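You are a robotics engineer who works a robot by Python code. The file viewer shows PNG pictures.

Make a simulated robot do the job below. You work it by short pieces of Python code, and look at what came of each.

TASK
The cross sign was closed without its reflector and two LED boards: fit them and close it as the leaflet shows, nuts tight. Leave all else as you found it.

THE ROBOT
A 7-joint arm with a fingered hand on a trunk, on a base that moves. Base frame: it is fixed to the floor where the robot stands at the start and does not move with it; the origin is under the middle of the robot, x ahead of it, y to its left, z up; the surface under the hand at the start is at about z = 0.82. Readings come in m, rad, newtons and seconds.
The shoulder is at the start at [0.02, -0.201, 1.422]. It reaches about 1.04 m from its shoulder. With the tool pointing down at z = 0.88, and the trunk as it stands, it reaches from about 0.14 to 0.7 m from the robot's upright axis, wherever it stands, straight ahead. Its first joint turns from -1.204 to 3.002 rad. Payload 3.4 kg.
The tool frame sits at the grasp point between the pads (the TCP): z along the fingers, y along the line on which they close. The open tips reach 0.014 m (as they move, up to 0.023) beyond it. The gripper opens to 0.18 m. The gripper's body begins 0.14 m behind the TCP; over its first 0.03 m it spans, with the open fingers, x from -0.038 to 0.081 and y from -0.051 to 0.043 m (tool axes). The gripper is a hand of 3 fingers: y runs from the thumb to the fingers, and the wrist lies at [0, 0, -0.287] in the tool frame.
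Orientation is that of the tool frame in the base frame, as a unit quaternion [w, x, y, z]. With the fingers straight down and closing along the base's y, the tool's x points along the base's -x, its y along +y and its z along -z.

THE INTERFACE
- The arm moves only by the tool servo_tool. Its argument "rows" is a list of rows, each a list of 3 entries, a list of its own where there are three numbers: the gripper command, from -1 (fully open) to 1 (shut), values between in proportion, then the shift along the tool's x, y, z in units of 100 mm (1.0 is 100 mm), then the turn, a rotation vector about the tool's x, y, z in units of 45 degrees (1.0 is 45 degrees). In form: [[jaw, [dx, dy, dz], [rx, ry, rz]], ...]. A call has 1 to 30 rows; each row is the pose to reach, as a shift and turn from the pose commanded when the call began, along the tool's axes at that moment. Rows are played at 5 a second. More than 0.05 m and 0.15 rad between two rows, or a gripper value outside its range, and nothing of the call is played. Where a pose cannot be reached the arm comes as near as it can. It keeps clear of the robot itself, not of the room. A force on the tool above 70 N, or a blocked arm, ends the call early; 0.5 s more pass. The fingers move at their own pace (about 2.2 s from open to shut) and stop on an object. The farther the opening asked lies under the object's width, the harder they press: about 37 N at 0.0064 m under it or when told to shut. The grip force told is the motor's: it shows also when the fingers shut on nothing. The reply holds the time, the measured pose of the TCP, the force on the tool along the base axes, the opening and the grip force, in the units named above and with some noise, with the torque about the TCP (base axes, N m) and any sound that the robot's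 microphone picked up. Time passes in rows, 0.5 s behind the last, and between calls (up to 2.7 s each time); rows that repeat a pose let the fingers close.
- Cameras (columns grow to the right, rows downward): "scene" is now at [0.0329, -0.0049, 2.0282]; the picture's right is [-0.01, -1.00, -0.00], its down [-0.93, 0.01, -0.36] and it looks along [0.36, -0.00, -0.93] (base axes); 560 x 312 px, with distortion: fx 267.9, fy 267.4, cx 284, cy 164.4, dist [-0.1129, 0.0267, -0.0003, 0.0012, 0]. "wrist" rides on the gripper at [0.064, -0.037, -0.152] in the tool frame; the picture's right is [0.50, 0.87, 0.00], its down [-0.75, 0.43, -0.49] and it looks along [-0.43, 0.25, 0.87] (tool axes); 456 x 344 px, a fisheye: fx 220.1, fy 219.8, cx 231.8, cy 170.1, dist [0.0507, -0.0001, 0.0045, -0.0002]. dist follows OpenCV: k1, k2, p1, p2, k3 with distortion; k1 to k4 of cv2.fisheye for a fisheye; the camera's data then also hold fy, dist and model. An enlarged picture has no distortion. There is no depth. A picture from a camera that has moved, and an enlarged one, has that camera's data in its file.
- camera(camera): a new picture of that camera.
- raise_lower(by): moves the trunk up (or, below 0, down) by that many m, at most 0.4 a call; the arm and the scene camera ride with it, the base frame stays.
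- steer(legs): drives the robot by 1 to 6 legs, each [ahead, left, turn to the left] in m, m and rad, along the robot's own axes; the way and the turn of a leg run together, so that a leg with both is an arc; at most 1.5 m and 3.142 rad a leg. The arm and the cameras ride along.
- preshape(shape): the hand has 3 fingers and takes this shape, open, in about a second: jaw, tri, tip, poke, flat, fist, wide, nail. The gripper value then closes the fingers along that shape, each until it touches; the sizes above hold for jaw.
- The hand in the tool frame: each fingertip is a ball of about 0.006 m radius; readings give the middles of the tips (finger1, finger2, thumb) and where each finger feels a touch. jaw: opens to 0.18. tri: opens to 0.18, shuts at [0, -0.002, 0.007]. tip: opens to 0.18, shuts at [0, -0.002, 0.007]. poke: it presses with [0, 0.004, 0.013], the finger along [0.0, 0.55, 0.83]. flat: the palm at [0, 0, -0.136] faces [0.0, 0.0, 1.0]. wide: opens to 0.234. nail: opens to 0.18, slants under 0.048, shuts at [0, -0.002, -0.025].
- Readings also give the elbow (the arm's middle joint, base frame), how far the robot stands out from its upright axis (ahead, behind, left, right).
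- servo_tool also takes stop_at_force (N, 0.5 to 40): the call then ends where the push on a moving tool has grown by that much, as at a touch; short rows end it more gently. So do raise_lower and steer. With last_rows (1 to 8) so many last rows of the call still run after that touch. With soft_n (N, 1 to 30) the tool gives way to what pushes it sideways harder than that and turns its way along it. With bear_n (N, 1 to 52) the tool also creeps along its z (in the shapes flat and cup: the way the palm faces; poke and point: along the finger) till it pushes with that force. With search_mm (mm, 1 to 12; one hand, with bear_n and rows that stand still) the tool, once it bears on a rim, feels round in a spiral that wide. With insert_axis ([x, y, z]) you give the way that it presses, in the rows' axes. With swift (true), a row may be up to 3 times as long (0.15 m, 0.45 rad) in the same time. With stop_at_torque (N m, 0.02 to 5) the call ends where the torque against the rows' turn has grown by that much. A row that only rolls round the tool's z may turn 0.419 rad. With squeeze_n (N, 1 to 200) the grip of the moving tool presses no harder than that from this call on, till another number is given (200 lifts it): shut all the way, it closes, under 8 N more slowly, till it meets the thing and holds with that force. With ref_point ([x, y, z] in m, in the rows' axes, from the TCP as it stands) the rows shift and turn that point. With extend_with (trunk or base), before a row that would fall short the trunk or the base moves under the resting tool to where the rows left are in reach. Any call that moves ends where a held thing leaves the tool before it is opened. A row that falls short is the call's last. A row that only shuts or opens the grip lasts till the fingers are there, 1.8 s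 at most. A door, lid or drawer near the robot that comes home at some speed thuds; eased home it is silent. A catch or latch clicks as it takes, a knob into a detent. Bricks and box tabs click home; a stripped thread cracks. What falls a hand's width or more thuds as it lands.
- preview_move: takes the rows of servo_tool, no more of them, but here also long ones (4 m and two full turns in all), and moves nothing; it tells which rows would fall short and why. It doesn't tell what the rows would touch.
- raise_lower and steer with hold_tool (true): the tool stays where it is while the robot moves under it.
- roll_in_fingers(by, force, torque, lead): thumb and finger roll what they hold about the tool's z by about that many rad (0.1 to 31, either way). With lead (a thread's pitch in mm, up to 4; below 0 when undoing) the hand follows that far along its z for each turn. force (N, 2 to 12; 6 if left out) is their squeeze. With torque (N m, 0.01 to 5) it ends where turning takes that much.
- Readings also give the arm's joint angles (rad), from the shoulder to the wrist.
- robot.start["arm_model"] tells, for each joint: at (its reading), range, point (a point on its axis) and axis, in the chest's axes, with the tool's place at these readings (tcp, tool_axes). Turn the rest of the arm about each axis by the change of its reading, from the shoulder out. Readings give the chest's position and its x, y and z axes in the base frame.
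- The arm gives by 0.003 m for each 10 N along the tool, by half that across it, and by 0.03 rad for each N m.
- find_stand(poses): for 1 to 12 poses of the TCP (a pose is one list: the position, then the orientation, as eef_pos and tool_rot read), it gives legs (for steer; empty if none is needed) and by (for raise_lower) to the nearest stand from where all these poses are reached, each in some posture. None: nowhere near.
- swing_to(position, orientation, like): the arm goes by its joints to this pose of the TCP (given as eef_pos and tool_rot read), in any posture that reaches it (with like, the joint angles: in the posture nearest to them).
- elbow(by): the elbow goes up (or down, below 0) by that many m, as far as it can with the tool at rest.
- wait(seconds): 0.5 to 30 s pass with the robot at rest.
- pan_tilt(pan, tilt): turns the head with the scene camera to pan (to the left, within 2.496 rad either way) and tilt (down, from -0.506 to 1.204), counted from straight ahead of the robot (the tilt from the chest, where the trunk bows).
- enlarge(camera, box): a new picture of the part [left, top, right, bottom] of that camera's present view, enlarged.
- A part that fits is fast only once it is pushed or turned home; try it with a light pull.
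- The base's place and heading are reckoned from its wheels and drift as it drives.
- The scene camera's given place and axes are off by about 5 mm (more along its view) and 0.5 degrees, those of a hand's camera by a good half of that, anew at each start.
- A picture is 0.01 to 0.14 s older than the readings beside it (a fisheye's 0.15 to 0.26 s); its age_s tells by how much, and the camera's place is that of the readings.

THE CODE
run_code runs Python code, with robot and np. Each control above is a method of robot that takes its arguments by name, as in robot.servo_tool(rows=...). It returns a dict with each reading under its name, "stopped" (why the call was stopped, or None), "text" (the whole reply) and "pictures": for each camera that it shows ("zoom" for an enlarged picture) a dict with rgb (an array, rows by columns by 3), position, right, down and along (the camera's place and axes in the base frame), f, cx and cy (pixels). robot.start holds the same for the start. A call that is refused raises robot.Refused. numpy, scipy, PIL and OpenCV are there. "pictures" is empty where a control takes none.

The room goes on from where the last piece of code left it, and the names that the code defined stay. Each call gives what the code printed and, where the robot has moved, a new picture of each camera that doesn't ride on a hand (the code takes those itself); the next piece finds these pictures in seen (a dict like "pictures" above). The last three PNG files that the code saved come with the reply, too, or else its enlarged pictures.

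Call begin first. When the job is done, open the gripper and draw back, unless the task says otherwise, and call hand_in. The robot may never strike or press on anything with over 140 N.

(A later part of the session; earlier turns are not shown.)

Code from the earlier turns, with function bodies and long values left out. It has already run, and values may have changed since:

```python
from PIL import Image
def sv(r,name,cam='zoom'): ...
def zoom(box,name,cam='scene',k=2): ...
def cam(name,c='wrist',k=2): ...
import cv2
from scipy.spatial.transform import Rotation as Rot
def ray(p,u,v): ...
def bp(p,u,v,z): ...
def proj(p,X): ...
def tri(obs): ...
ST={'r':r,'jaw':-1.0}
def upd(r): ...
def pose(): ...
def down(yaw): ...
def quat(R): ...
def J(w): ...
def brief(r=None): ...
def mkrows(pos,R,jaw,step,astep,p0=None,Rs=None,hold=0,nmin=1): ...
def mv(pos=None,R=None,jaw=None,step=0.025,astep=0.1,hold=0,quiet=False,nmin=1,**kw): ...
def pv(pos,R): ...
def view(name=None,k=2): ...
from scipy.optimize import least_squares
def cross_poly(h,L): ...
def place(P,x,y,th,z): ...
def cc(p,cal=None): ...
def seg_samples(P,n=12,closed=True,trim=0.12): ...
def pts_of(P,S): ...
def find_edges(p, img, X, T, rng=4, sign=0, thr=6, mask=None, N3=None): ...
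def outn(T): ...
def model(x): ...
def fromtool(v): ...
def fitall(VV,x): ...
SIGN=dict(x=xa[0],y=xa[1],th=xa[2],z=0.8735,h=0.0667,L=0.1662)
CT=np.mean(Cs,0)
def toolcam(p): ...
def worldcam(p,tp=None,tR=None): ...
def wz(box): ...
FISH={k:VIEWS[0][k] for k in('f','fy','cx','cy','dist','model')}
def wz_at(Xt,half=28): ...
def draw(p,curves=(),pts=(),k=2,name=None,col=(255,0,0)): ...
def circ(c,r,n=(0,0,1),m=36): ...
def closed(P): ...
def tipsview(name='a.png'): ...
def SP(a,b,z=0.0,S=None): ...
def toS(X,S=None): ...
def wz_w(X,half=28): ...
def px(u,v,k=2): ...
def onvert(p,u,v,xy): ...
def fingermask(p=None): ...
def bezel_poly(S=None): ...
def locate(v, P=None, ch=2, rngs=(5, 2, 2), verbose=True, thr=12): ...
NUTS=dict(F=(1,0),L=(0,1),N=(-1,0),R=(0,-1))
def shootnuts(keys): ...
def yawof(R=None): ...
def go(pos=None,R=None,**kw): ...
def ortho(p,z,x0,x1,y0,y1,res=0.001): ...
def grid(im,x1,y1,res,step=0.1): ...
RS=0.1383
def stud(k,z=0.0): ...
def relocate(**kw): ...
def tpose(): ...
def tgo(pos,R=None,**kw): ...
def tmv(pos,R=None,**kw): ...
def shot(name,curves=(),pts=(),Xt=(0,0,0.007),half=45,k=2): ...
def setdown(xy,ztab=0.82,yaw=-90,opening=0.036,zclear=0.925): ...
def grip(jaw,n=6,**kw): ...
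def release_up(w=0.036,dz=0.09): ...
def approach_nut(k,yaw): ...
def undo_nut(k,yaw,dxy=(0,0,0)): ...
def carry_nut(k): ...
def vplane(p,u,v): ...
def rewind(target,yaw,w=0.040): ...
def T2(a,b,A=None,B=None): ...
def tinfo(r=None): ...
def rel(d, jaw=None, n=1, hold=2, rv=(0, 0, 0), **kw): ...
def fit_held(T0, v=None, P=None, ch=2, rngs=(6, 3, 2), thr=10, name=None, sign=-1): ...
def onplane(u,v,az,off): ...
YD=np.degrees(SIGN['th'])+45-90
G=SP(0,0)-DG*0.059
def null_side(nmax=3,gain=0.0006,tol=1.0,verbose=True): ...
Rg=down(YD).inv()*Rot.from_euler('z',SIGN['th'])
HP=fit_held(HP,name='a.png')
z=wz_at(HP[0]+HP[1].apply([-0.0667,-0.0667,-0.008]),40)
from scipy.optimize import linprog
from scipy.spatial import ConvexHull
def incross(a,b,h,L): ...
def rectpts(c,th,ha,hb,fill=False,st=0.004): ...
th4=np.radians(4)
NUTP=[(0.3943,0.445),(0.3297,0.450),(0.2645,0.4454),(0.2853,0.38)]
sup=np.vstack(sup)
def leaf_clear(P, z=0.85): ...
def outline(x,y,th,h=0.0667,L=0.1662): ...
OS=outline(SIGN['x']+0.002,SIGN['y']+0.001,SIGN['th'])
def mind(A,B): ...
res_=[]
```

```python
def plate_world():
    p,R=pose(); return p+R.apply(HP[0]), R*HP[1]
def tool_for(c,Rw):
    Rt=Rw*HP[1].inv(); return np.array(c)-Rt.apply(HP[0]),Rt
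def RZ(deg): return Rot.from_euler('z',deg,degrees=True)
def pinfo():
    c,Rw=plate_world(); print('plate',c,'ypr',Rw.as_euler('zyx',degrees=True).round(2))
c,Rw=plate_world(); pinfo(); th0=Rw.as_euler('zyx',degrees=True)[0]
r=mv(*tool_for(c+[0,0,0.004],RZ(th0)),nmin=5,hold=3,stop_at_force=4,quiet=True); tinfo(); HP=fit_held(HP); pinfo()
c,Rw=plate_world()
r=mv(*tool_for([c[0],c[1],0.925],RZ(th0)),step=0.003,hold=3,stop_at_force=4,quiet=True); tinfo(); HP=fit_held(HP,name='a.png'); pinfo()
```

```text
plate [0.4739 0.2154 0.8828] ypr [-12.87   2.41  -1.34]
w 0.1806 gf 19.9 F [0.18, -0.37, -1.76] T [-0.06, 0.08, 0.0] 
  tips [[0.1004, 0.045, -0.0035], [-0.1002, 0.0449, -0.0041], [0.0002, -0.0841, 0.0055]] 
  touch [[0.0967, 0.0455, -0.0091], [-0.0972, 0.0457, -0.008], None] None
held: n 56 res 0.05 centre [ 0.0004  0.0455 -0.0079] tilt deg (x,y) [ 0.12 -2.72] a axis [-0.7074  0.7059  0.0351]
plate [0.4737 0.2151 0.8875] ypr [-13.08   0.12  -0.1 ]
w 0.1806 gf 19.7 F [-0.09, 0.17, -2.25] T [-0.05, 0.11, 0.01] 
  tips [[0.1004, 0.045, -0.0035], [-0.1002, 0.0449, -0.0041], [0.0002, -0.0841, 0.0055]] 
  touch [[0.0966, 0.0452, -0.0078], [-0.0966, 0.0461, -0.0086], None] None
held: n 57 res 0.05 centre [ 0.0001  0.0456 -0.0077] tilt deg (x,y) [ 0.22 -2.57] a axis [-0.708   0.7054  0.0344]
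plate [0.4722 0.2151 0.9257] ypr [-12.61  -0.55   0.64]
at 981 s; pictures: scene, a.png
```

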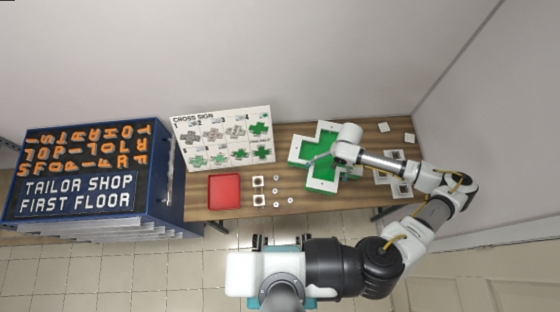

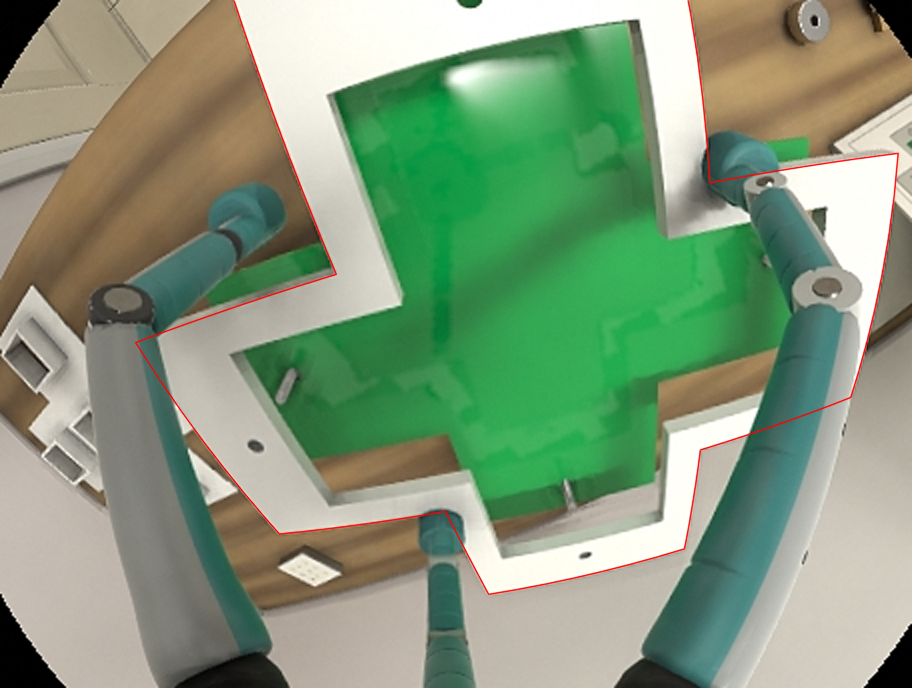

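```python
def smooth(c1,R1,ref=None,vmax=0.012,wmax=0.05,hold=2,**kw):
    # move the frame ref=(t,R in tool) to the world pose (c1,R1) with ease in and out
    t,Rr=ref if ref is not None else (np.zeros(3),Rot.identity())
    p,R=pose(); c0=p+R.apply(t); Rw0=R*Rr; rv=(R1*Rw0.inv()).as_rotvec(); d=np.array(c1,float)-c0
    n=int(np.clip(np.ceil(max(np.linalg.norm(d)/vmax,np.linalg.norm(rv)/wmax)*1.5),3,30-hold))
    rows=[]
    for i in range(n):
        u=(i+1)/n; s=u*u*(3-2*u); Rt=Rot.from_rotvec(rv*s)*Rw0*Rr.inv(); pt=c0+d*s-Rt.apply(t)
        rows.append([ST['jaw'],(R.inv().apply(pt-p)/0.1).tolist(),((R.inv()*Rt).as_rotvec()/(np.pi/4)).tolist()])
    r=upd(robot.servo_tool(rows=rows+[rows[-1]]*hold,**kw))
    if r['stopped'] or 'out of reach' in r['text']: brief()
    return r
r=smooth([0.36,0.30,0.925],RZ(-40),HP); HP=fit_held(HP); pinfo()
r=smooth([0.29,0.40,0.925],RZ(-85),HP); HP=fit_held(HP); pinfo()
r=smooth([0.28,0.578,0.91],RZ(-85),HP); HP=fit_held(HP,name='a.png'); pinfo(); brief()
zoom([185,140,300,245],'b.png');
```

```text
held: n 56 res 0.07 centre [ 0.0001  0.0455 -0.0076] tilt deg (x,y) [ 0.19 -2.45] a axis [-0.708   0.7054  0.0325]
plate [0.3616 0.3007 0.9236] ypr [-39.81   0.18  -0.1 ]
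held: n 49 res 0.1 centre [ 0.006  0.041 -0.011] tilt deg (x,y) [-0.85 -3.26] a axis [-0.7124  0.7011  0.0294]
plate [0.2918 0.4075 0.9269] ypr [-85.12   1.3   -0.15]
held: n 54 res 0.1 centre [ 0.0008  0.044  -0.0085] tilt deg (x,y) [ 0.03 -2.56] a axis [-0.7089  0.7046  0.0318]
plate [0.2783 0.5724 0.9069] ypr [-84.82  -1.03  -0.11]
t 999.5 pos [0.2444 0.5996 0.8958] ypr [-129.7   -3.    -1.8] F [0.9, 0.5, -2.6] T [0.06, 0.04, -0.03] w 0.1806 gf 19.9 stop None
   q [0.693, 0.012, -1.618, 1.936, 0.672, -1.854, 2.517] elbow [0.2363, 0.25, 1.1203] out [0.382, 0.27, 0.281, 0.264]
   > mean force: [-0.24, 0.21, -1.91]
   > touch: [[0.0969, 0.0455, -0.0071], [-0.0976, 0.0446, -0.0083], -]
   > joints allow a turn about the tool's z of: [0.698, -6.109]
at 1002 s; pictures: scene, a.png, b.png
```

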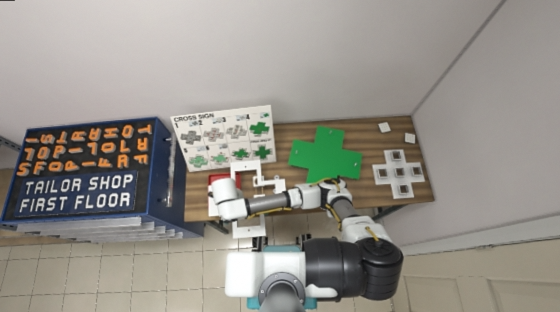

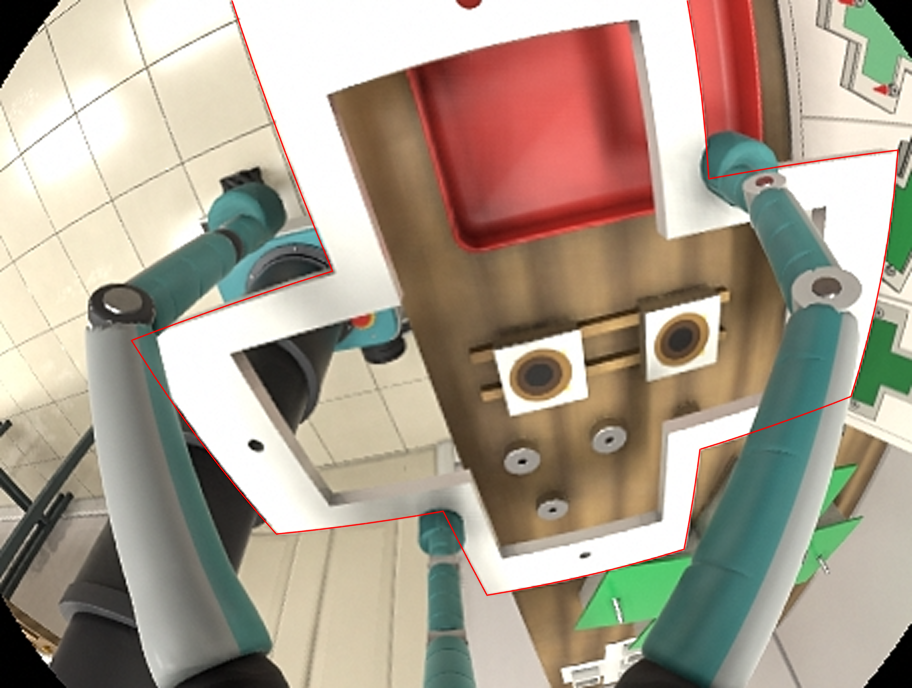

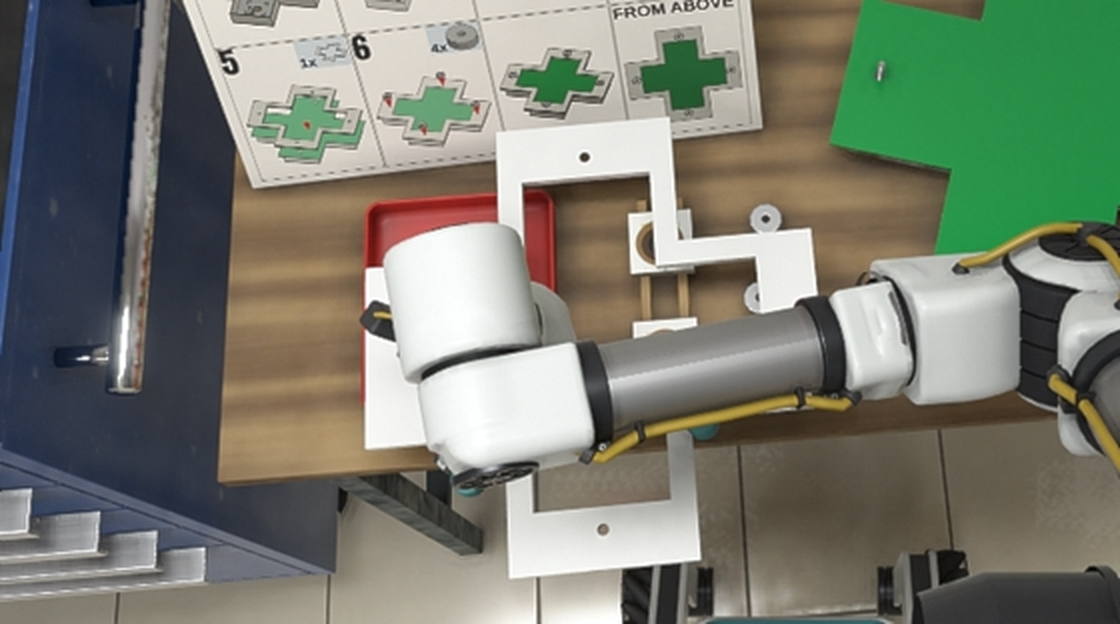

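```python
HP=(np.array([0.0001,0.0455,-0.0076]),Rot.from_euler('x',-0,degrees=True)*HP[1])
RB=Rot.from_euler('x',1.0,degrees=True)*RZ(-85)
r=smooth([0.284,0.578,0.862],RB,HP,vmax=0.006,stop_at_force=3); pinfo()
r=smooth([0.284,0.578,0.855],RB,HP,vmax=0.003,stop_at_force=3); pinfo(); tinfo()
zoom([205,150,295,235],'b.png'); view('a.png');
```

```text
plate [0.286  0.5773 0.8632] ypr [-85.42  -0.21   1.15]
plate [0.2825 0.5777 0.854 ] ypr [-84.92   0.07   0.89]
w 0.1806 gf 19.7 F [0.23, 0.19, -1.86] T [0.06, 0.08, -0.02] 
  tips [[0.1004, 0.045, -0.0035], [-0.1002, 0.0449, -0.0041], [0.0002, -0.0841, 0.0055]] 
  touch [[0.0977, 0.0453, -0.0078], [-0.0975, 0.0446, -0.009], None] None
at 1011 s; pictures: scene, b.png, a.png
```

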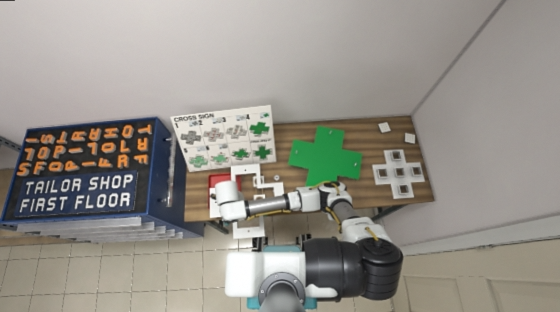

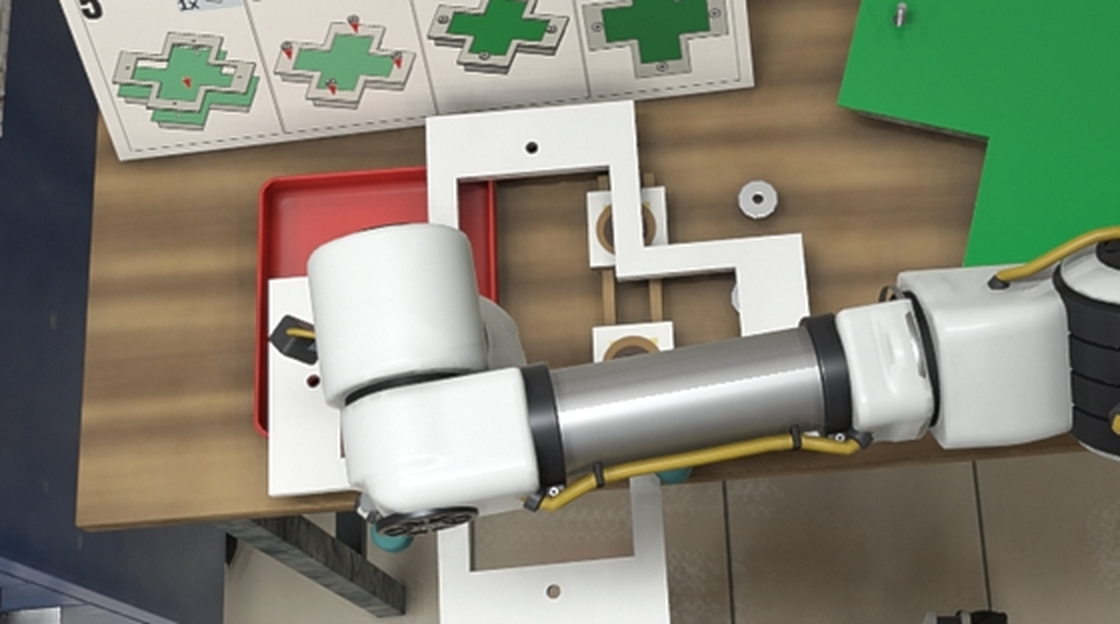

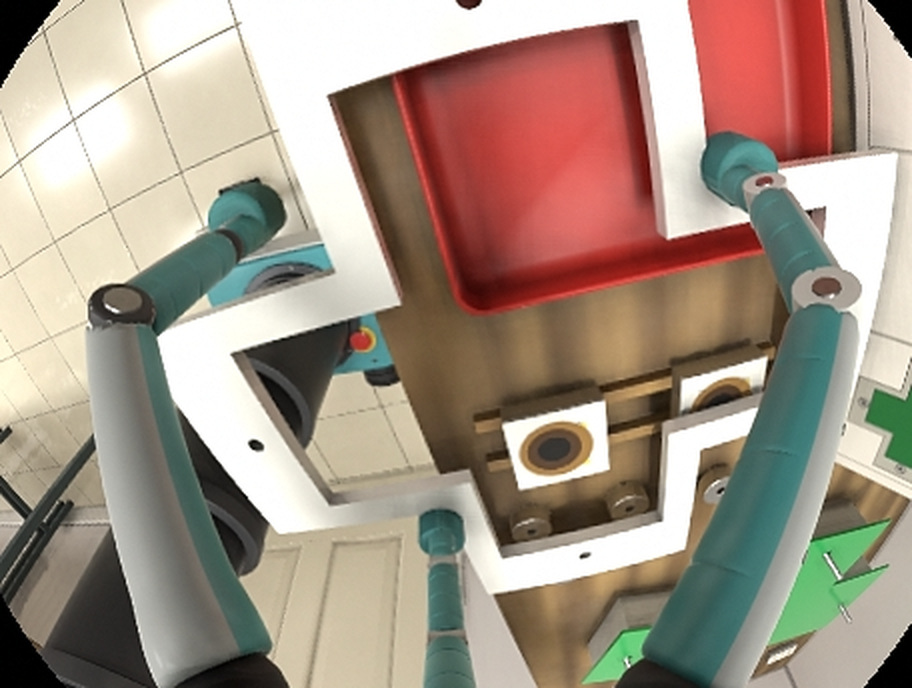

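```python
def lower_until(Fz=0.3,step=0.0015,nmax=12):
    for i in range(nmax):
        r=rel([0,0,-step],n=1,hold=4); F=r['mean force']; print('  z',r['eef_pos'][2],'F',F,'T',r['ft_torque'],r['stopped'] or '')
        if F[2]>Fz or r['stopped']: break
    return r
lower_until(); HP=fit_held(HP,name='a.png',rngs=(3,2)); pinfo()
```

```text
z 0.8435 F [0.08, 0.25, -2.18] T [0.06, 0.07, 0.02] 
  z 0.8422 F [0.07, -0.06, -2.23] T [0.07, 0.08, 0.03] 
  z 0.8411 F [-0.33, -0.55, -0.06] T [0.12, -0.09, -0.03] 
  z 0.8408 F [-0.5, -0.71, 1.94] T [0.21, -0.28, -0.02] 
held: n 51 res 0.05 centre [ 0.0002  0.0453 -0.0079] tilt deg (x,y) [ 0.34 -2.65] a axis [-0.7093  0.7039  0.0368]
plate [0.2811 0.5785 0.8505] ypr [-84.94  -0.68   1.48]
at 1019 s; pictures: scene, a.png
```

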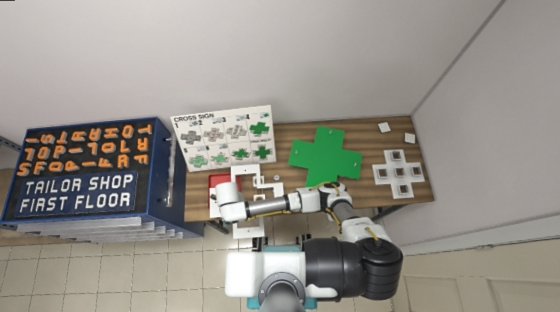

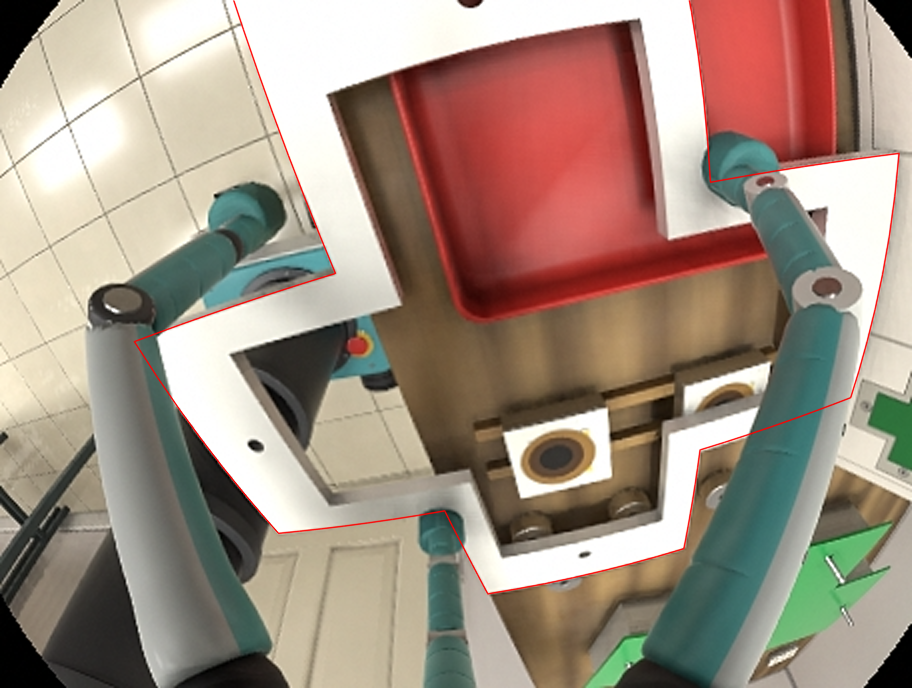

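```python
def cop():
    r=ST['r']; T=np.mean([robot.wait(seconds=0.5)['ft_torque'] for i in range(3)],0); r=upd(robot.wait(seconds=1)); F=np.array(r['mean force']); p,R=pose()
    c,_=plate_world(); W=2.1; Fs=F[2]+W; Tg=np.cross(c-p,[0,0,-W]); Ts=T-Tg
    print('  Fs',round(Fs,2),'cop',np.round([p[0]-Ts[1]/Fs,p[1]+Ts[0]/Fs],3),'Fxy',F[:2],'plate',c,(R*HP[1]*RZ(85)).as_rotvec().round(3)*57.3); return Fs
cop()
for i in range(3):
    p,R=pose(); ang=np.radians(0.6); piv=np.array([0.33,0.615,0.842]); d=Rot.from_rotvec([ang,0,0]).apply(p-piv)+piv-p
    rel(d,rv=[ang,0,0],n=2,hold=2); HP=fit_held(HP,rngs=(3,2)); Fs=cop()
    if Fs>6: break
```

```text
Fs 3.79 cop [0.343 0.653] Fxy [-0.32 -0.29] plate [0.2812 0.5784 0.8505] [ 1.4898 -0.6876  0.0573]
held: n 49 res 0.05 centre [ 0.0011  0.0447 -0.0081] tilt deg (x,y) [ 0.27 -2.39] a axis [-0.7087  0.7048  0.0328]
  Fs 3.45 cop [0.339 0.648] Fxy [0.3  0.28] plate [0.281  0.5784 0.8509] [ 1.6617 -0.6303  0.1146]
held: n 51 res 0.04 centre [ 0.0005  0.0452 -0.0079] tilt deg (x,y) [ 0.32 -1.88] a axis [-0.7093  0.7044  0.0271]
  Fs 3.94 cop [0.326 0.635] Fxy [ 0.07 -0.69] plate [0.2809 0.5781 0.8502] [ 2.1201 -0.9741  0.0573]
held: n 51 res 0.05 centre [ 0.0005  0.045  -0.0079] tilt deg (x,y) [ 0.22 -1.96] a axis [-0.7091  0.7046  0.0269]
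  Fs 4.0 cop [0.302 0.599] Fxy [-0.23  0.2 ] plate [0.281  0.5778 0.8501] [ 2.1201 -0.9741  0.0573]
at 1044 s; pictures: scene
```

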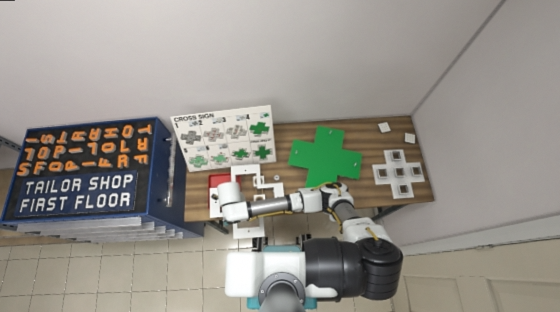

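```python
def ease_release(steps=((15,0.0045),(11,0.0035),(7,0.003),(3,0.002))):
    for n_,d in steps:
        p,R=pose(); yv=R.apply([0,1,0]); yv[2]=0
        r=rel(-yv*d+[0,0,-0.0003],n=3,hold=3,squeeze_n=n_); tinfo()
    r=grip(-1,5,squeeze_n=20); tinfo()
ease_release()
view('a.png');
```

```text
w 0.1847 gf 15.4 F [0.57, -0.59, 1.84] T [0.07, -0.13, -0.04] 
  tips [[0.0998, 0.0468, -0.0039], [-0.1012, 0.047, -0.0038], [0.0003, -0.0922, 0.0031]] 
  touch [[0.0967, 0.0473, -0.0091], [-0.0976, 0.0472, -0.0085], None] None
w 0.1874 gf 11.4 F [0.7, -0.97, 1.05] T [0.07, -0.12, 0.0] 
  tips [[0.1008, 0.0503, -0.0049], [-0.0999, 0.0502, -0.0055], [0.0, -0.0983, 0.0013]] 
  touch [[0.0977, 0.05, -0.0099], [-0.0972, 0.0502, -0.0094], None] None
w 0.2188 gf 7.2 F [0.33, -0.22, -0.56] T [0.08, 0.05, -0.03] 
  tips [[0.1012, 0.0525, -0.0056], [-0.1005, 0.0527, -0.0058], [-0.0002, -0.1056, -0.0012]] 
  touch [[0.0981, 0.052, -0.01], [-0.0976, 0.0525, -0.0093], None] None
w 0.2208 gf 2.9 F [-0.49, -0.37, -0.44] T [0.06, 0.06, -0.02] 
  tips [[0.1008, 0.0558, -0.0064], [-0.102, 0.0561, -0.007], [0.0001, -0.1108, -0.0042]] 
  touch [[0.0967, 0.0552, -0.011], [-0.0981, 0.0566, -0.0111], None] None
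w 0.2339 gf 0.1 F [-0.08, -0.1, -0.33] T [0.04, -0.01, -0.04] 
  tips [[0.1076, 0.0637, -0.0101], [-0.107, 0.0616, -0.0103], [-0.0003, -0.1254, -0.0091]] 
  touch None None
at 1055 s; pictures: scene, a.png
```

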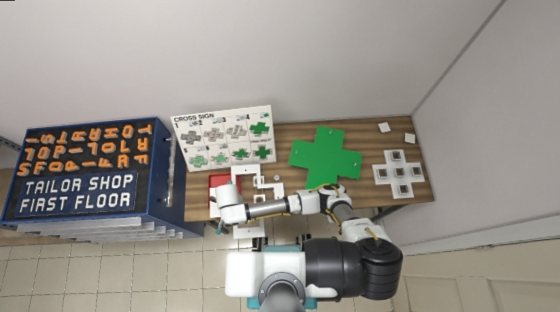

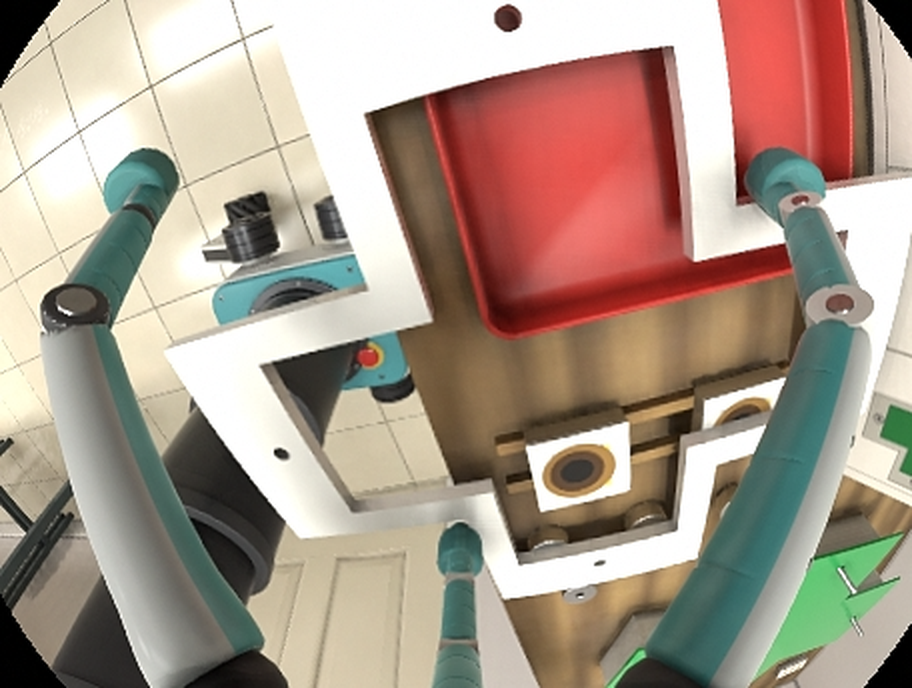

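```python
p,R=pose(); mv(p+[0,0,0.02],R,step=0.004,stop_at_force=3,quiet=True); go([0.245,0.61,0.90],down(-130),quiet=True)
def fmask(v=None):
    # teal/grey fingers: geometric capsules from the tips' readings
    m=np.zeros((344,456),np.uint8); tc=toolcam(FISH)
    for t in ST['r']['fingertips']:
        t=np.array(t); r=np.hypot(*t[:2]); u=np.r_[t[:2]/r,0]
        dj=u*np.interp(r,[0.016,0.0245,0.096,0.124],[0.044,0.05,0.091,0.111])+[0,0,np.interp(r,[0.016,0.0245,0.096,0.124],[-0.02,-0.022,-0.031,-0.046])]
        mj=u*np.interp(r,[0.016,0.0245,0.096,0.124],[0.058,0.0615,0.077,0.082])+[0,0,np.interp(r,[0.016,0.0245,0.096,0.124],[-0.071,-0.0725,-0.081,-0.088])]
        bj=u*0.032+[0,0,-0.14]
        for a,b,ra in((t+u*0.004,t+u*0.004+(dj-t)*0.4,0.0145),(t,dj,0.010),(dj,mj,0.011),(mj,bj,0.013)):
            for X in np.linspace(a,b,8):
                uv=proj(tc,X)[0]; cv2.circle(m,(int(uv[0]),int(uv[1])),int(ra/np.linalg.norm(X-CT)*235+2),1,-1)
    return m
fingermask=fmask
def fit_obj(cams,polys,c,Rw,rngs=(6,3,2),thr=6,prior=(0.01,0.05),name=None,n=16,verbose=True,mind=0.0):
    # cams: list of (cam, mask); polys: list of (P local ccw, inward?, channel fn, sign)
    c=np.array(c,float); c0=c.copy(); R0_=Rw
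    for rng in rngs:
        D=[]
        for p,m in cams:
            for P,inner,fn,sg in polys:
                X0,T_=pts_of(P,seg_samples(P,n)); N0=outn(T_)*(-1 if inner else 1); X=Rw.apply(X0)+c; N=Rw.apply(N0)
                e,nn,ok=find_edges(p,fn(p['rgb'].astype(float)),X,Rw.apply(T_),rng,sg,thr,m,N); ok&=((X-p['position'])*N).sum(1)>mind
                D.append((p,X0[ok],e[ok],nn[ok]))
        def f(x):
            R_=Rot.from_rotvec(x[3:])*Rw
            return np.concatenate([((proj(p,R_.apply(X0)+c+x[:3])-e)*nn).sum(1) for p,X0,e,nn in D if len(X0)]+[(c+x[:3]-c0)/prior[0]*0.3,(R_*R0_.inv()).as_rotvec()/prior[1]*0.3])
        s=least_squares(f,np.zeros(6),loss='cauchy',f_scale=0.3,x_scale=1e-3); c=c+s.x[:3]; Rw=Rot.from_rotvec(s.x[3:])*Rw
    rr=np.abs(f(np.zeros(6))[:-6])
    if verbose: print('fit n',len(rr),'inl',(rr<0.5).sum(),'med',np.median(rr).round(2),'c',c,'ypr',Rw.as_euler('zyx',degrees=True).round(2))
    if name: draw(cams[0][0],[closed(Rw.apply(P)+c) for P,_,_,_ in polys],name=name)
    return c,Rw
blue=lambda im:im[...,2]; green=lambda im:im[...,1]-0.5*im[...,0]-0.5*im[...,2]
OUT=np.c_[cross_poly(0.0667,0.1662),np.zeros(12)]; WIN=np.c_[cross_poly(0.0465,0.1225),np.zeros(12)]
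BEZ=[(OUT,False,blue,-1),(WIN,True,blue,-1)]
robot.wait(seconds=0.5); v=view(); w=worldcam(v)
BZ=fit_obj([(w,fmask())],BEZ,[0.281,0.578,0.850],Rot.from_rotvec([0.035,-0.015,0])*RZ(5),name='a.png')
```

```text
fit n 136 inl 114 med 0.15 c [0.2813 0.5803 0.8485] ypr [ 5.05 -1.75  2.33]
at 1060 s; pictures: scene, a.png
```

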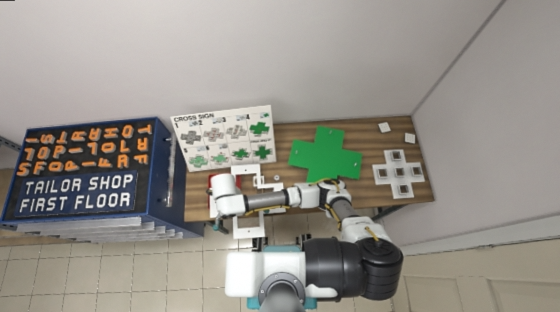

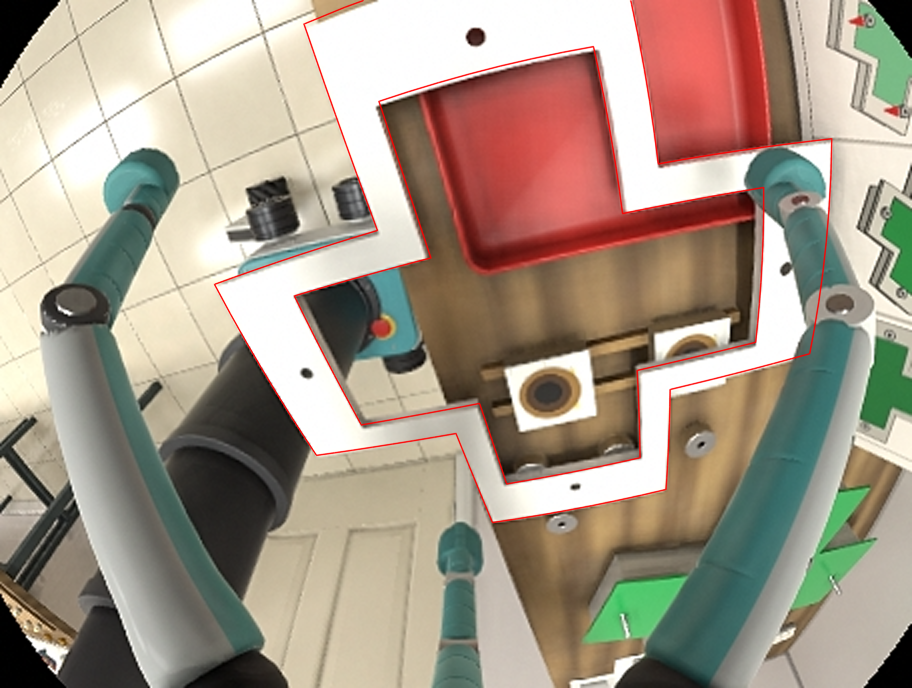

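```python
WIN=np.c_[cross_poly(0.0465,0.1205),np.zeros(12)]; BEZ=[(OUT,False,blue,-1),(WIN,True,blue,-1)]
FACE=[(OUT,False,green,-1)]
go([0.27,0.55,0.935],down(-120),quiet=True,it=0)
go(G+[0,0,0.06],down(YD),quiet=True)
def face_poly(): return place(cross_poly(0.0667,0.1662),SIGN['x'],SIGN['y'],SIGN['th'],SIGN['z']-0.009)
def reloc_face(**kw): return relocate(P=face_poly(),ch=green,thr=6,**kw)
v,tp,tR=reloc_face(); draw(worldcam(v,tp,tR),[closed(face_poly())],name='a.png')
GF=G+[0,0,-0.009]
tgo(GF+[0,0,0.012],down(YD),quiet=True); v,tp,tR=reloc_face(); print(toS(tp)-toS(GF))
tgo(GF+[0,0,0.006],down(YD),quiet=True); v,tp,tR=reloc_face(); print(toS(tp)-toS(GF))
r=tmv(GF+[0,0,-0.0105],down(YD),step=0.002,stop_at_force=3.5); tinfo()
v,tp,tR=reloc_face(); print(toS(tp)-toS(GF))
for t in ST['r']['fingertips']: print(toS(tp+tR.apply(t)))
draw(worldcam(v,tp,tR),[closed(face_poly())],name='b.png');
```

```text
locate n 124 med res 0.05 true-read [-0.5398 -0.8858  0.8705] rot [ 0.01 -0.12 -0.  ]
locate n 92 med res 0.05 true-read [ 0.2532 -0.6876  1.6133] rot [ 0.02 -0.05 -0.17]
[0.0007 0.0006 0.0126]
locate n 89 med res 0.05 true-read [ 0.1017 -2.1791  1.3187] rot [ 0.05 -0.11 -0.1 ]
[-0.0007 -0.0011  0.0046]
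t 1075.1 pos [0.4249 0.1848 0.8527] ypr [-58.4   0.5  -0.2] F [0.2, -0.9, 0.4] T [0.0, 0.0, 0.01] w 0.2338 gf 0.1 stop None
   q [1.031, 0.934, -1.681, 1.969, 1.038, -1.225, 0.595] elbow [0.2083, -0.0685, 1.2788] out [0.575, 0.27, 0.262, 0.57]
   > joints allow a turn about the tool's z of: [3.84, -3.84]
w 0.2338 gf 0.1 F [0.2, -0.9, 0.4] T [0.0, 0.0, 0.01] 
  tips [[0.1076, 0.0637, -0.0101], [-0.107, 0.0616, -0.0103], [-0.0003, -0.1254, -0.0091]] 
  touch None None
locate n 84 med res 0.04 true-read [-0.8383 -0.6705  2.0354] rot [ 0.09 -0.13 -0.07]
[-0.0006 -0.0005 -0.0101]
[-0.0726  0.0792 -0.0093]
[ 0.0768 -0.0749 -0.0094]
[-0.1312 -0.1305 -0.0091]
at 1076 s; pictures: scene, a.png, b.png
```

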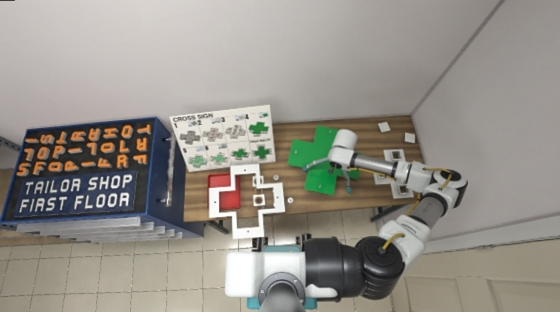

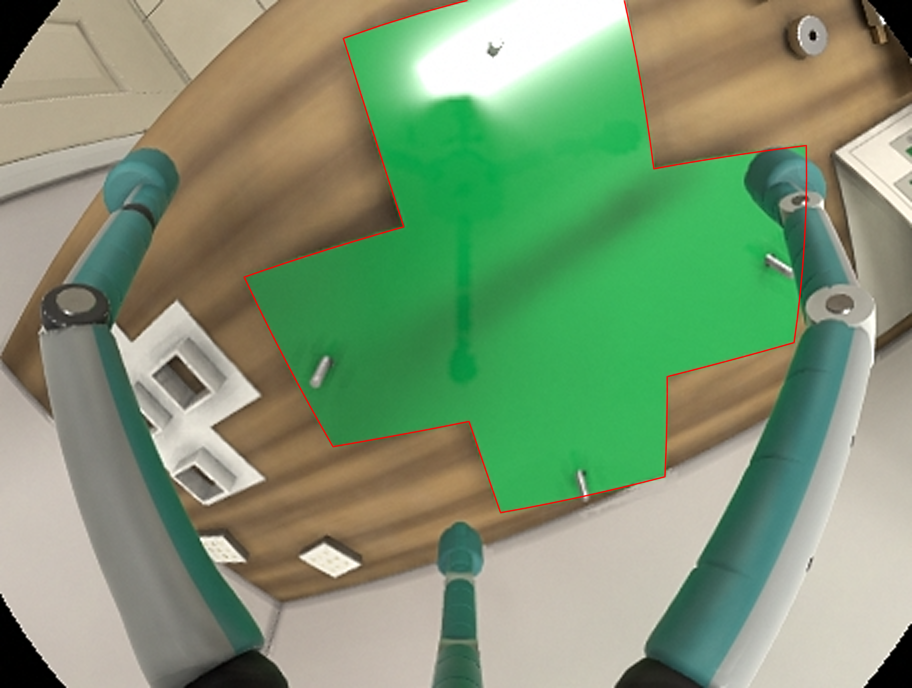

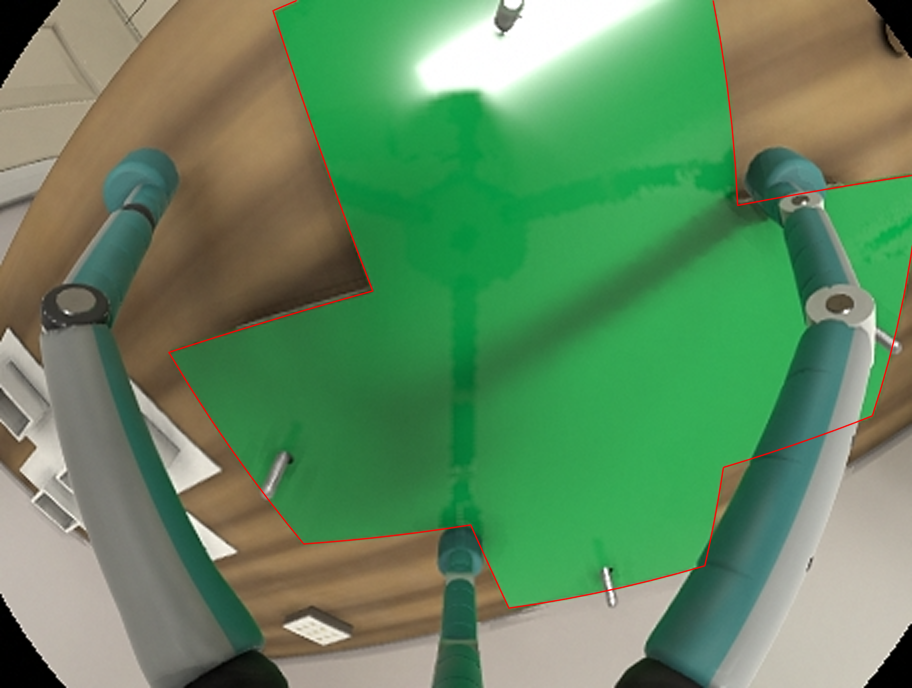

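```python
def ease_grip(steps=((12,0.0035),(16,0.0035),(20,0.0035)),dz=0.0005):
    r=grip(-0.85,4,squeeze_n=8); tinfo()
    p,R=pose(); yv=R.apply([0,1,0]); yv[2]=0
    rel(yv*0.003,n=2,hold=3,jaw=-0.7); tinfo()
    for n_,d in steps:
        r=rel(yv*d+[0,0,dz],n=3,hold=4,squeeze_n=n_,jaw=1.0); tinfo()
    null_side()
ease_grip()
for i in range(4):
    r=rel([0,0,0.002],n=2,hold=3); tinfo(); print(r['eef_pos'])
null_side()
HP=fit_held((np.array([0,0.046,-0.006]),Rg),name='a.png',ch=green,thr=6); pinfo()
```

```text
w 0.219 gf 8.1 F [1.07, 0.24, 0.64] T [0.04, -0.01, 0.05] 
  tips [[0.1014, 0.0554, -0.0062], [-0.1023, 0.0557, -0.0071], [0.0005, -0.1026, 0.0005]] 
  touch [[0.0988, 0.0554, -0.0109], [-0.0976, 0.0552, -0.011], None] None
w 0.219 gf 8.6 F [0.87, 0.12, 2.96] T [0.09, -0.1, 0.04] 
  tips [[0.1006, 0.0535, -0.0058], [-0.1021, 0.0545, -0.0064], [0.0005, -0.1026, 0.0005]] 
  touch [[0.098, 0.0541, -0.0105], [-0.0988, 0.0531, -0.0118], None] None
w 0.1866 gf 12.5 F [-0.83, -0.9, 3.45] T [0.1, -0.23, 0.05] 
  tips [[0.1011, 0.0498, -0.0046], [-0.1008, 0.051, -0.0043], [-0.0004, -0.0964, 0.0005]] 
  touch [[0.0982, 0.0499, -0.0104], [-0.098, 0.0513, -0.0114], None] None
w 0.1842 gf 15.8 F [-1.52, -0.71, 3.85] T [0.19, -0.14, 0.08] 
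  tips [[0.1001, 0.0474, -0.0047], [-0.1013, 0.0484, -0.0047], [0.0007, -0.0895, 0.0039]] 
  touch [[0.0964, 0.0476, -0.0101], [-0.0981, 0.0482, -0.0106], None] None
w 0.1803 gf 19.9 F [-1.98, -0.84, 3.75] T [0.11, -0.14, 0.01] 
  tips [[0.0997, 0.0449, -0.0034], [-0.1005, 0.0448, -0.0042], [0.0003, -0.0831, 0.0045]] 
  touch [[0.0969, 0.0442, -0.0088], [-0.097, 0.0447, -0.0092], None] None
w 0.1803 gf 20.4 F [-0.78, -0.34, 3.22] T [0.12, -0.16, 0.05] 
  tips [[0.0997, 0.0449, -0.0034], [-0.1005, 0.0448, -0.0042], [0.0003, -0.0831, 0.0045]] 
  touch [[0.0968, 0.0431, -0.0089], [-0.0966, 0.0456, -0.0091], None] None
   [0.4352, 0.1918, 0.854]
w 0.1802 gf 20.1 F [0.18, 0.39, -0.07] T [0.03, -0.02, 0.07] 
  tips [[0.0997, 0.0449, -0.0034], [-0.1005, 0.0448, -0.0042], [0.0003, -0.0831, 0.0045]] 
  touch [[0.0969, 0.0445, -0.008], [-0.0973, 0.0452, -0.0095], None] None
[0.4354, 0.1905, 0.8561]
w 0.1802 gf 20.4 F [0.29, -0.07, -2.13] T [0.01, 0.09, 0.01] 
  tips [[0.0997, 0.0449, -0.0034], [-0.1005, 0.0448, -0.0042], [0.0003, -0.0831, 0.0045]] 
  touch [[0.0972, 0.0444, -0.0083], [-0.0971, 0.045, -0.008], None] None
[0.4339, 0.1919, 0.8557]
w 0.1802 gf 20.1 F [-0.05, -0.03, -2.67] T [-0.04, 0.1, 0.03] 
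  tips [[0.0997, 0.0449, -0.0034], [-0.1005, 0.0448, -0.0042], [0.0003, -0.0831, 0.0045]] 
  touch [[0.0967, 0.0435, -0.0084], [-0.0966, 0.0445, -0.008], None] None
[0.4356, 0.1916, 0.8597]
w 0.1802 gf 20.1 F [0.09, 0.38, -2.51] T [-0.04, 0.08, 0.04] 
  tips [[0.0997, 0.0449, -0.0034], [-0.1005, 0.0448, -0.0042], [0.0003, -0.0831, 0.0045]] 
  touch [[0.0963, 0.0442, -0.0075], [-0.0973, 0.0463, -0.0081], None] None
[0.4348, 0.1911, 0.8603]
w 0.1802 gf 20.1 F [0.09, 0.38, -2.51] T [-0.04, 0.08, 0.04] 
  tips [[0.0997, 0.0449, -0.0034], [-0.1005, 0.0448, -0.0042], [0.0003, -0.0831, 0.0045]] 
  touch [[0.0963, 0.0442, -0.0075], [-0.0973, 0.0463, -0.0081], None] None
   [0.4348, 0.1911, 0.8603]
held: n 76 res 0.04 centre [ 0.0004  0.0446 -0.0072] tilt deg (x,y) [-0.19 -0.97] a axis [-0.7047  0.7094  0.0097]
plate [0.4727 0.2148 0.8669] ypr [-13.2    1.41  -0.95]
at 1092 s; pictures: scene, a.png
```

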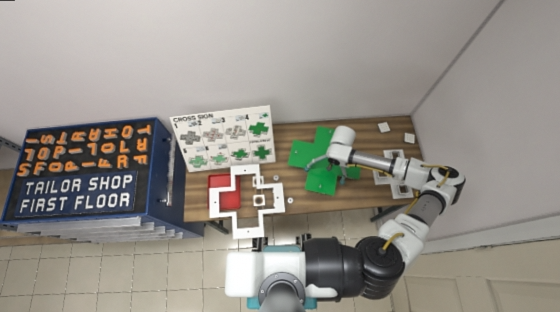

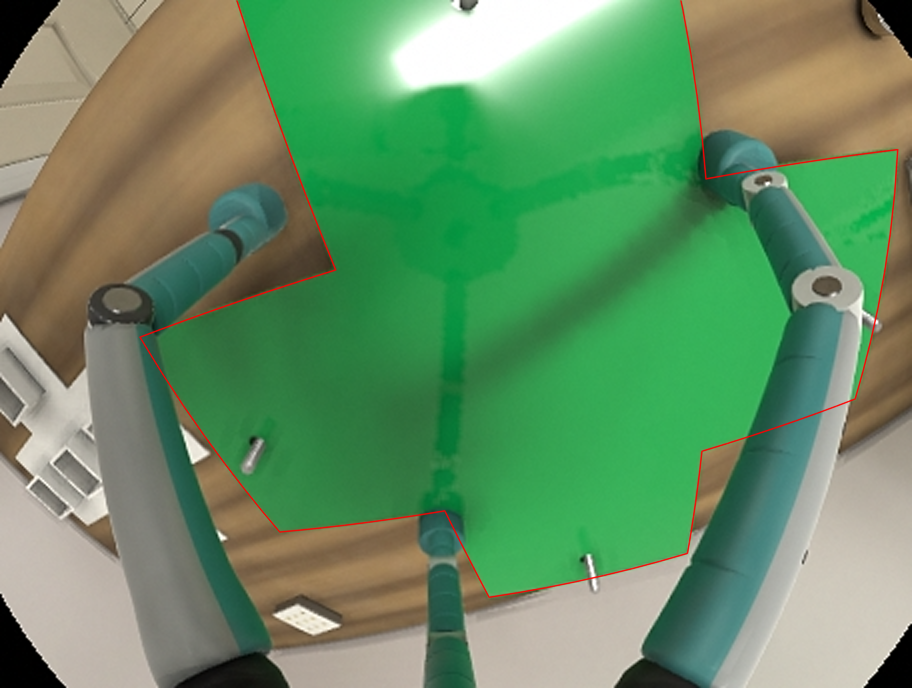

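```python
def fh(name=None,**kw): return fit_held(HP,name=name,ch=green,thr=6,**kw)
c0,Rw=plate_world(); th0=Rw.as_euler('zyx',degrees=True)[0]
for z_ in(0.872,0.878,0.885):
    c,Rw=plate_world()
    r=smooth([c[0],c[1],z_],RZ(th0),HP,vmax=0.002,hold=4,stop_at_force=4); null_side(nmax=1); HP=fh(); pinfo()
r=upd(robot.wait(seconds=5)); tinfo(); HP=fh('a.png'); pinfo()
```

```text
w 0.1802 gf 20.0 F [0.07, -0.02, -2.62] T [-0.07, 0.14, 0.07] 
  tips [[0.0997, 0.0449, -0.0034], [-0.1005, 0.0448, -0.0042], [0.0003, -0.0831, 0.0045]] 
  touch [[0.0969, 0.044, -0.0073], [-0.0965, 0.0452, -0.0078], None] None
   [0.4355, 0.192, 0.865]
held: n 77 res 0.05 centre [ 0.0002  0.0447 -0.0072] tilt deg (x,y) [-0.08 -1.9 ] a axis [-0.705   0.7089  0.0225]
plate [0.4733 0.2156 0.873 ] ypr [-13.13   0.77  -0.34]
w 0.1802 gf 19.5 F [0.16, 0.14, -2.57] T [-0.08, 0.1, 0.01] 
  tips [[0.0997, 0.0449, -0.0034], [-0.1005, 0.0448, -0.0042], [0.0003, -0.0831, 0.0045]] 
  touch [[0.0973, 0.0441, -0.0074], [-0.0967, 0.0452, -0.0083], None] None
   [0.4359, 0.1909, 0.8685]
held: n 78 res 0.05 centre [ 0.0003  0.0446 -0.0072] tilt deg (x,y) [-0.09 -1.98] a axis [-0.7052  0.7087  0.0234]
plate [0.4734 0.2145 0.8772] ypr [-13.15  -0.1   -0.11]
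w 0.1802 gf 20.3 F [0.41, 0.35, -2.33] T [-0.04, 0.11, 0.0] 
  tips [[0.0997, 0.0449, -0.0034], [-0.1005, 0.0448, -0.0042], [0.0003, -0.0831, 0.0045]] 
  touch [[0.097, 0.044, -0.0076], [-0.0968, 0.0449, -0.008], None] None
   [0.4358, 0.1914, 0.8759]
held: n 78 res 0.05 centre [ 0.0003  0.0446 -0.0071] tilt deg (x,y) [-0.07 -1.99] a axis [-0.7052  0.7086  0.0237]
plate [0.4734 0.215  0.8846] ypr [-13.15  -0.08  -0.11]
w 0.1802 gf 20.1 F [0.05, 0.08, -2.43] T [-0.05, 0.1, 0.0] 
  tips [[0.0997, 0.0449, -0.0034], [-0.1005, 0.0448, -0.0042], [0.0003, -0.0831, 0.0045]] 
  touch [[0.0969, 0.0445, -0.0084], [-0.0968, 0.0457, -0.0077], None] None
held: n 78 res 0.05 centre [ 0.0003  0.0446 -0.0071] tilt deg (x,y) [-0.08 -1.93] a axis [-0.7052  0.7087  0.0229]
plate [0.4733 0.2149 0.8845] ypr [-13.15  -0.14  -0.09]
at 1110 s; pictures: scene, a.png
```

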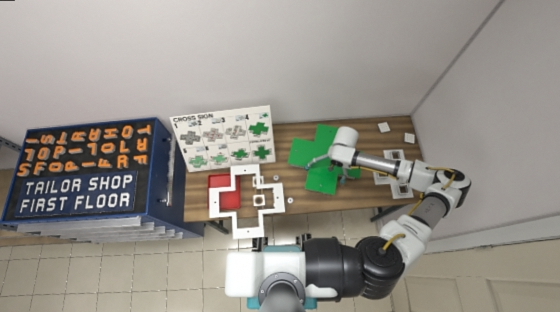

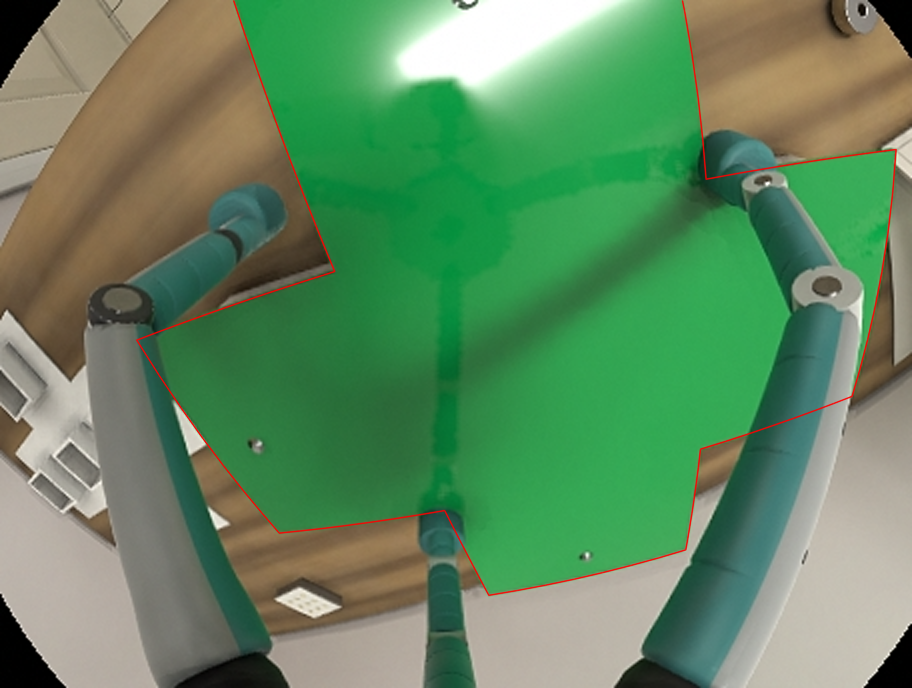

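```python
def holesview(name,keys='NRFL',half=16,extra=None):
    ims=[]
    for k in keys:
        Xl=np.r_[RS*np.array(NUTS[k]),0]; Xt=HP[0]+HP[1].apply(Xl); z=toolcam(wz_at(Xt,half))
        ims.append(draw(z,[circ(Xt,0.0045,HP[1].apply([0,0,1]))]+([] if extra is None else extra(k)),[],k=1))
    Image.fromarray(np.hstack(ims)).save(name)
holesview('a.png')
c,Rw=plate_world()
r=smooth([c[0],c[1],0.896],RZ(th0),HP,vmax=0.002,hold=4,stop_at_force=4); tinfo(); HP=fh(); pinfo()
holesview('b.png'); REF896=view('c.png')
```

```text
w 0.1802 gf 20.3 F [0.11, 0.26, -2.13] T [-0.08, 0.12, -0.01] 
  tips [[0.0997, 0.0449, -0.0034], [-0.1005, 0.0448, -0.0042], [0.0003, -0.0831, 0.0045]] 
  touch [[0.0972, 0.0437, -0.0081], [-0.0968, 0.0444, -0.0078], None] None
held: n 78 res 0.06 centre [ 0.0003  0.0447 -0.0071] tilt deg (x,y) [-0.07 -1.92] a axis [-0.7052  0.7086  0.0229]
plate [0.4736 0.2159 0.8971] ypr [-13.16  -0.14  -0.07]
at 1122 s; pictures: scene, a.png, b.png, c.png
```

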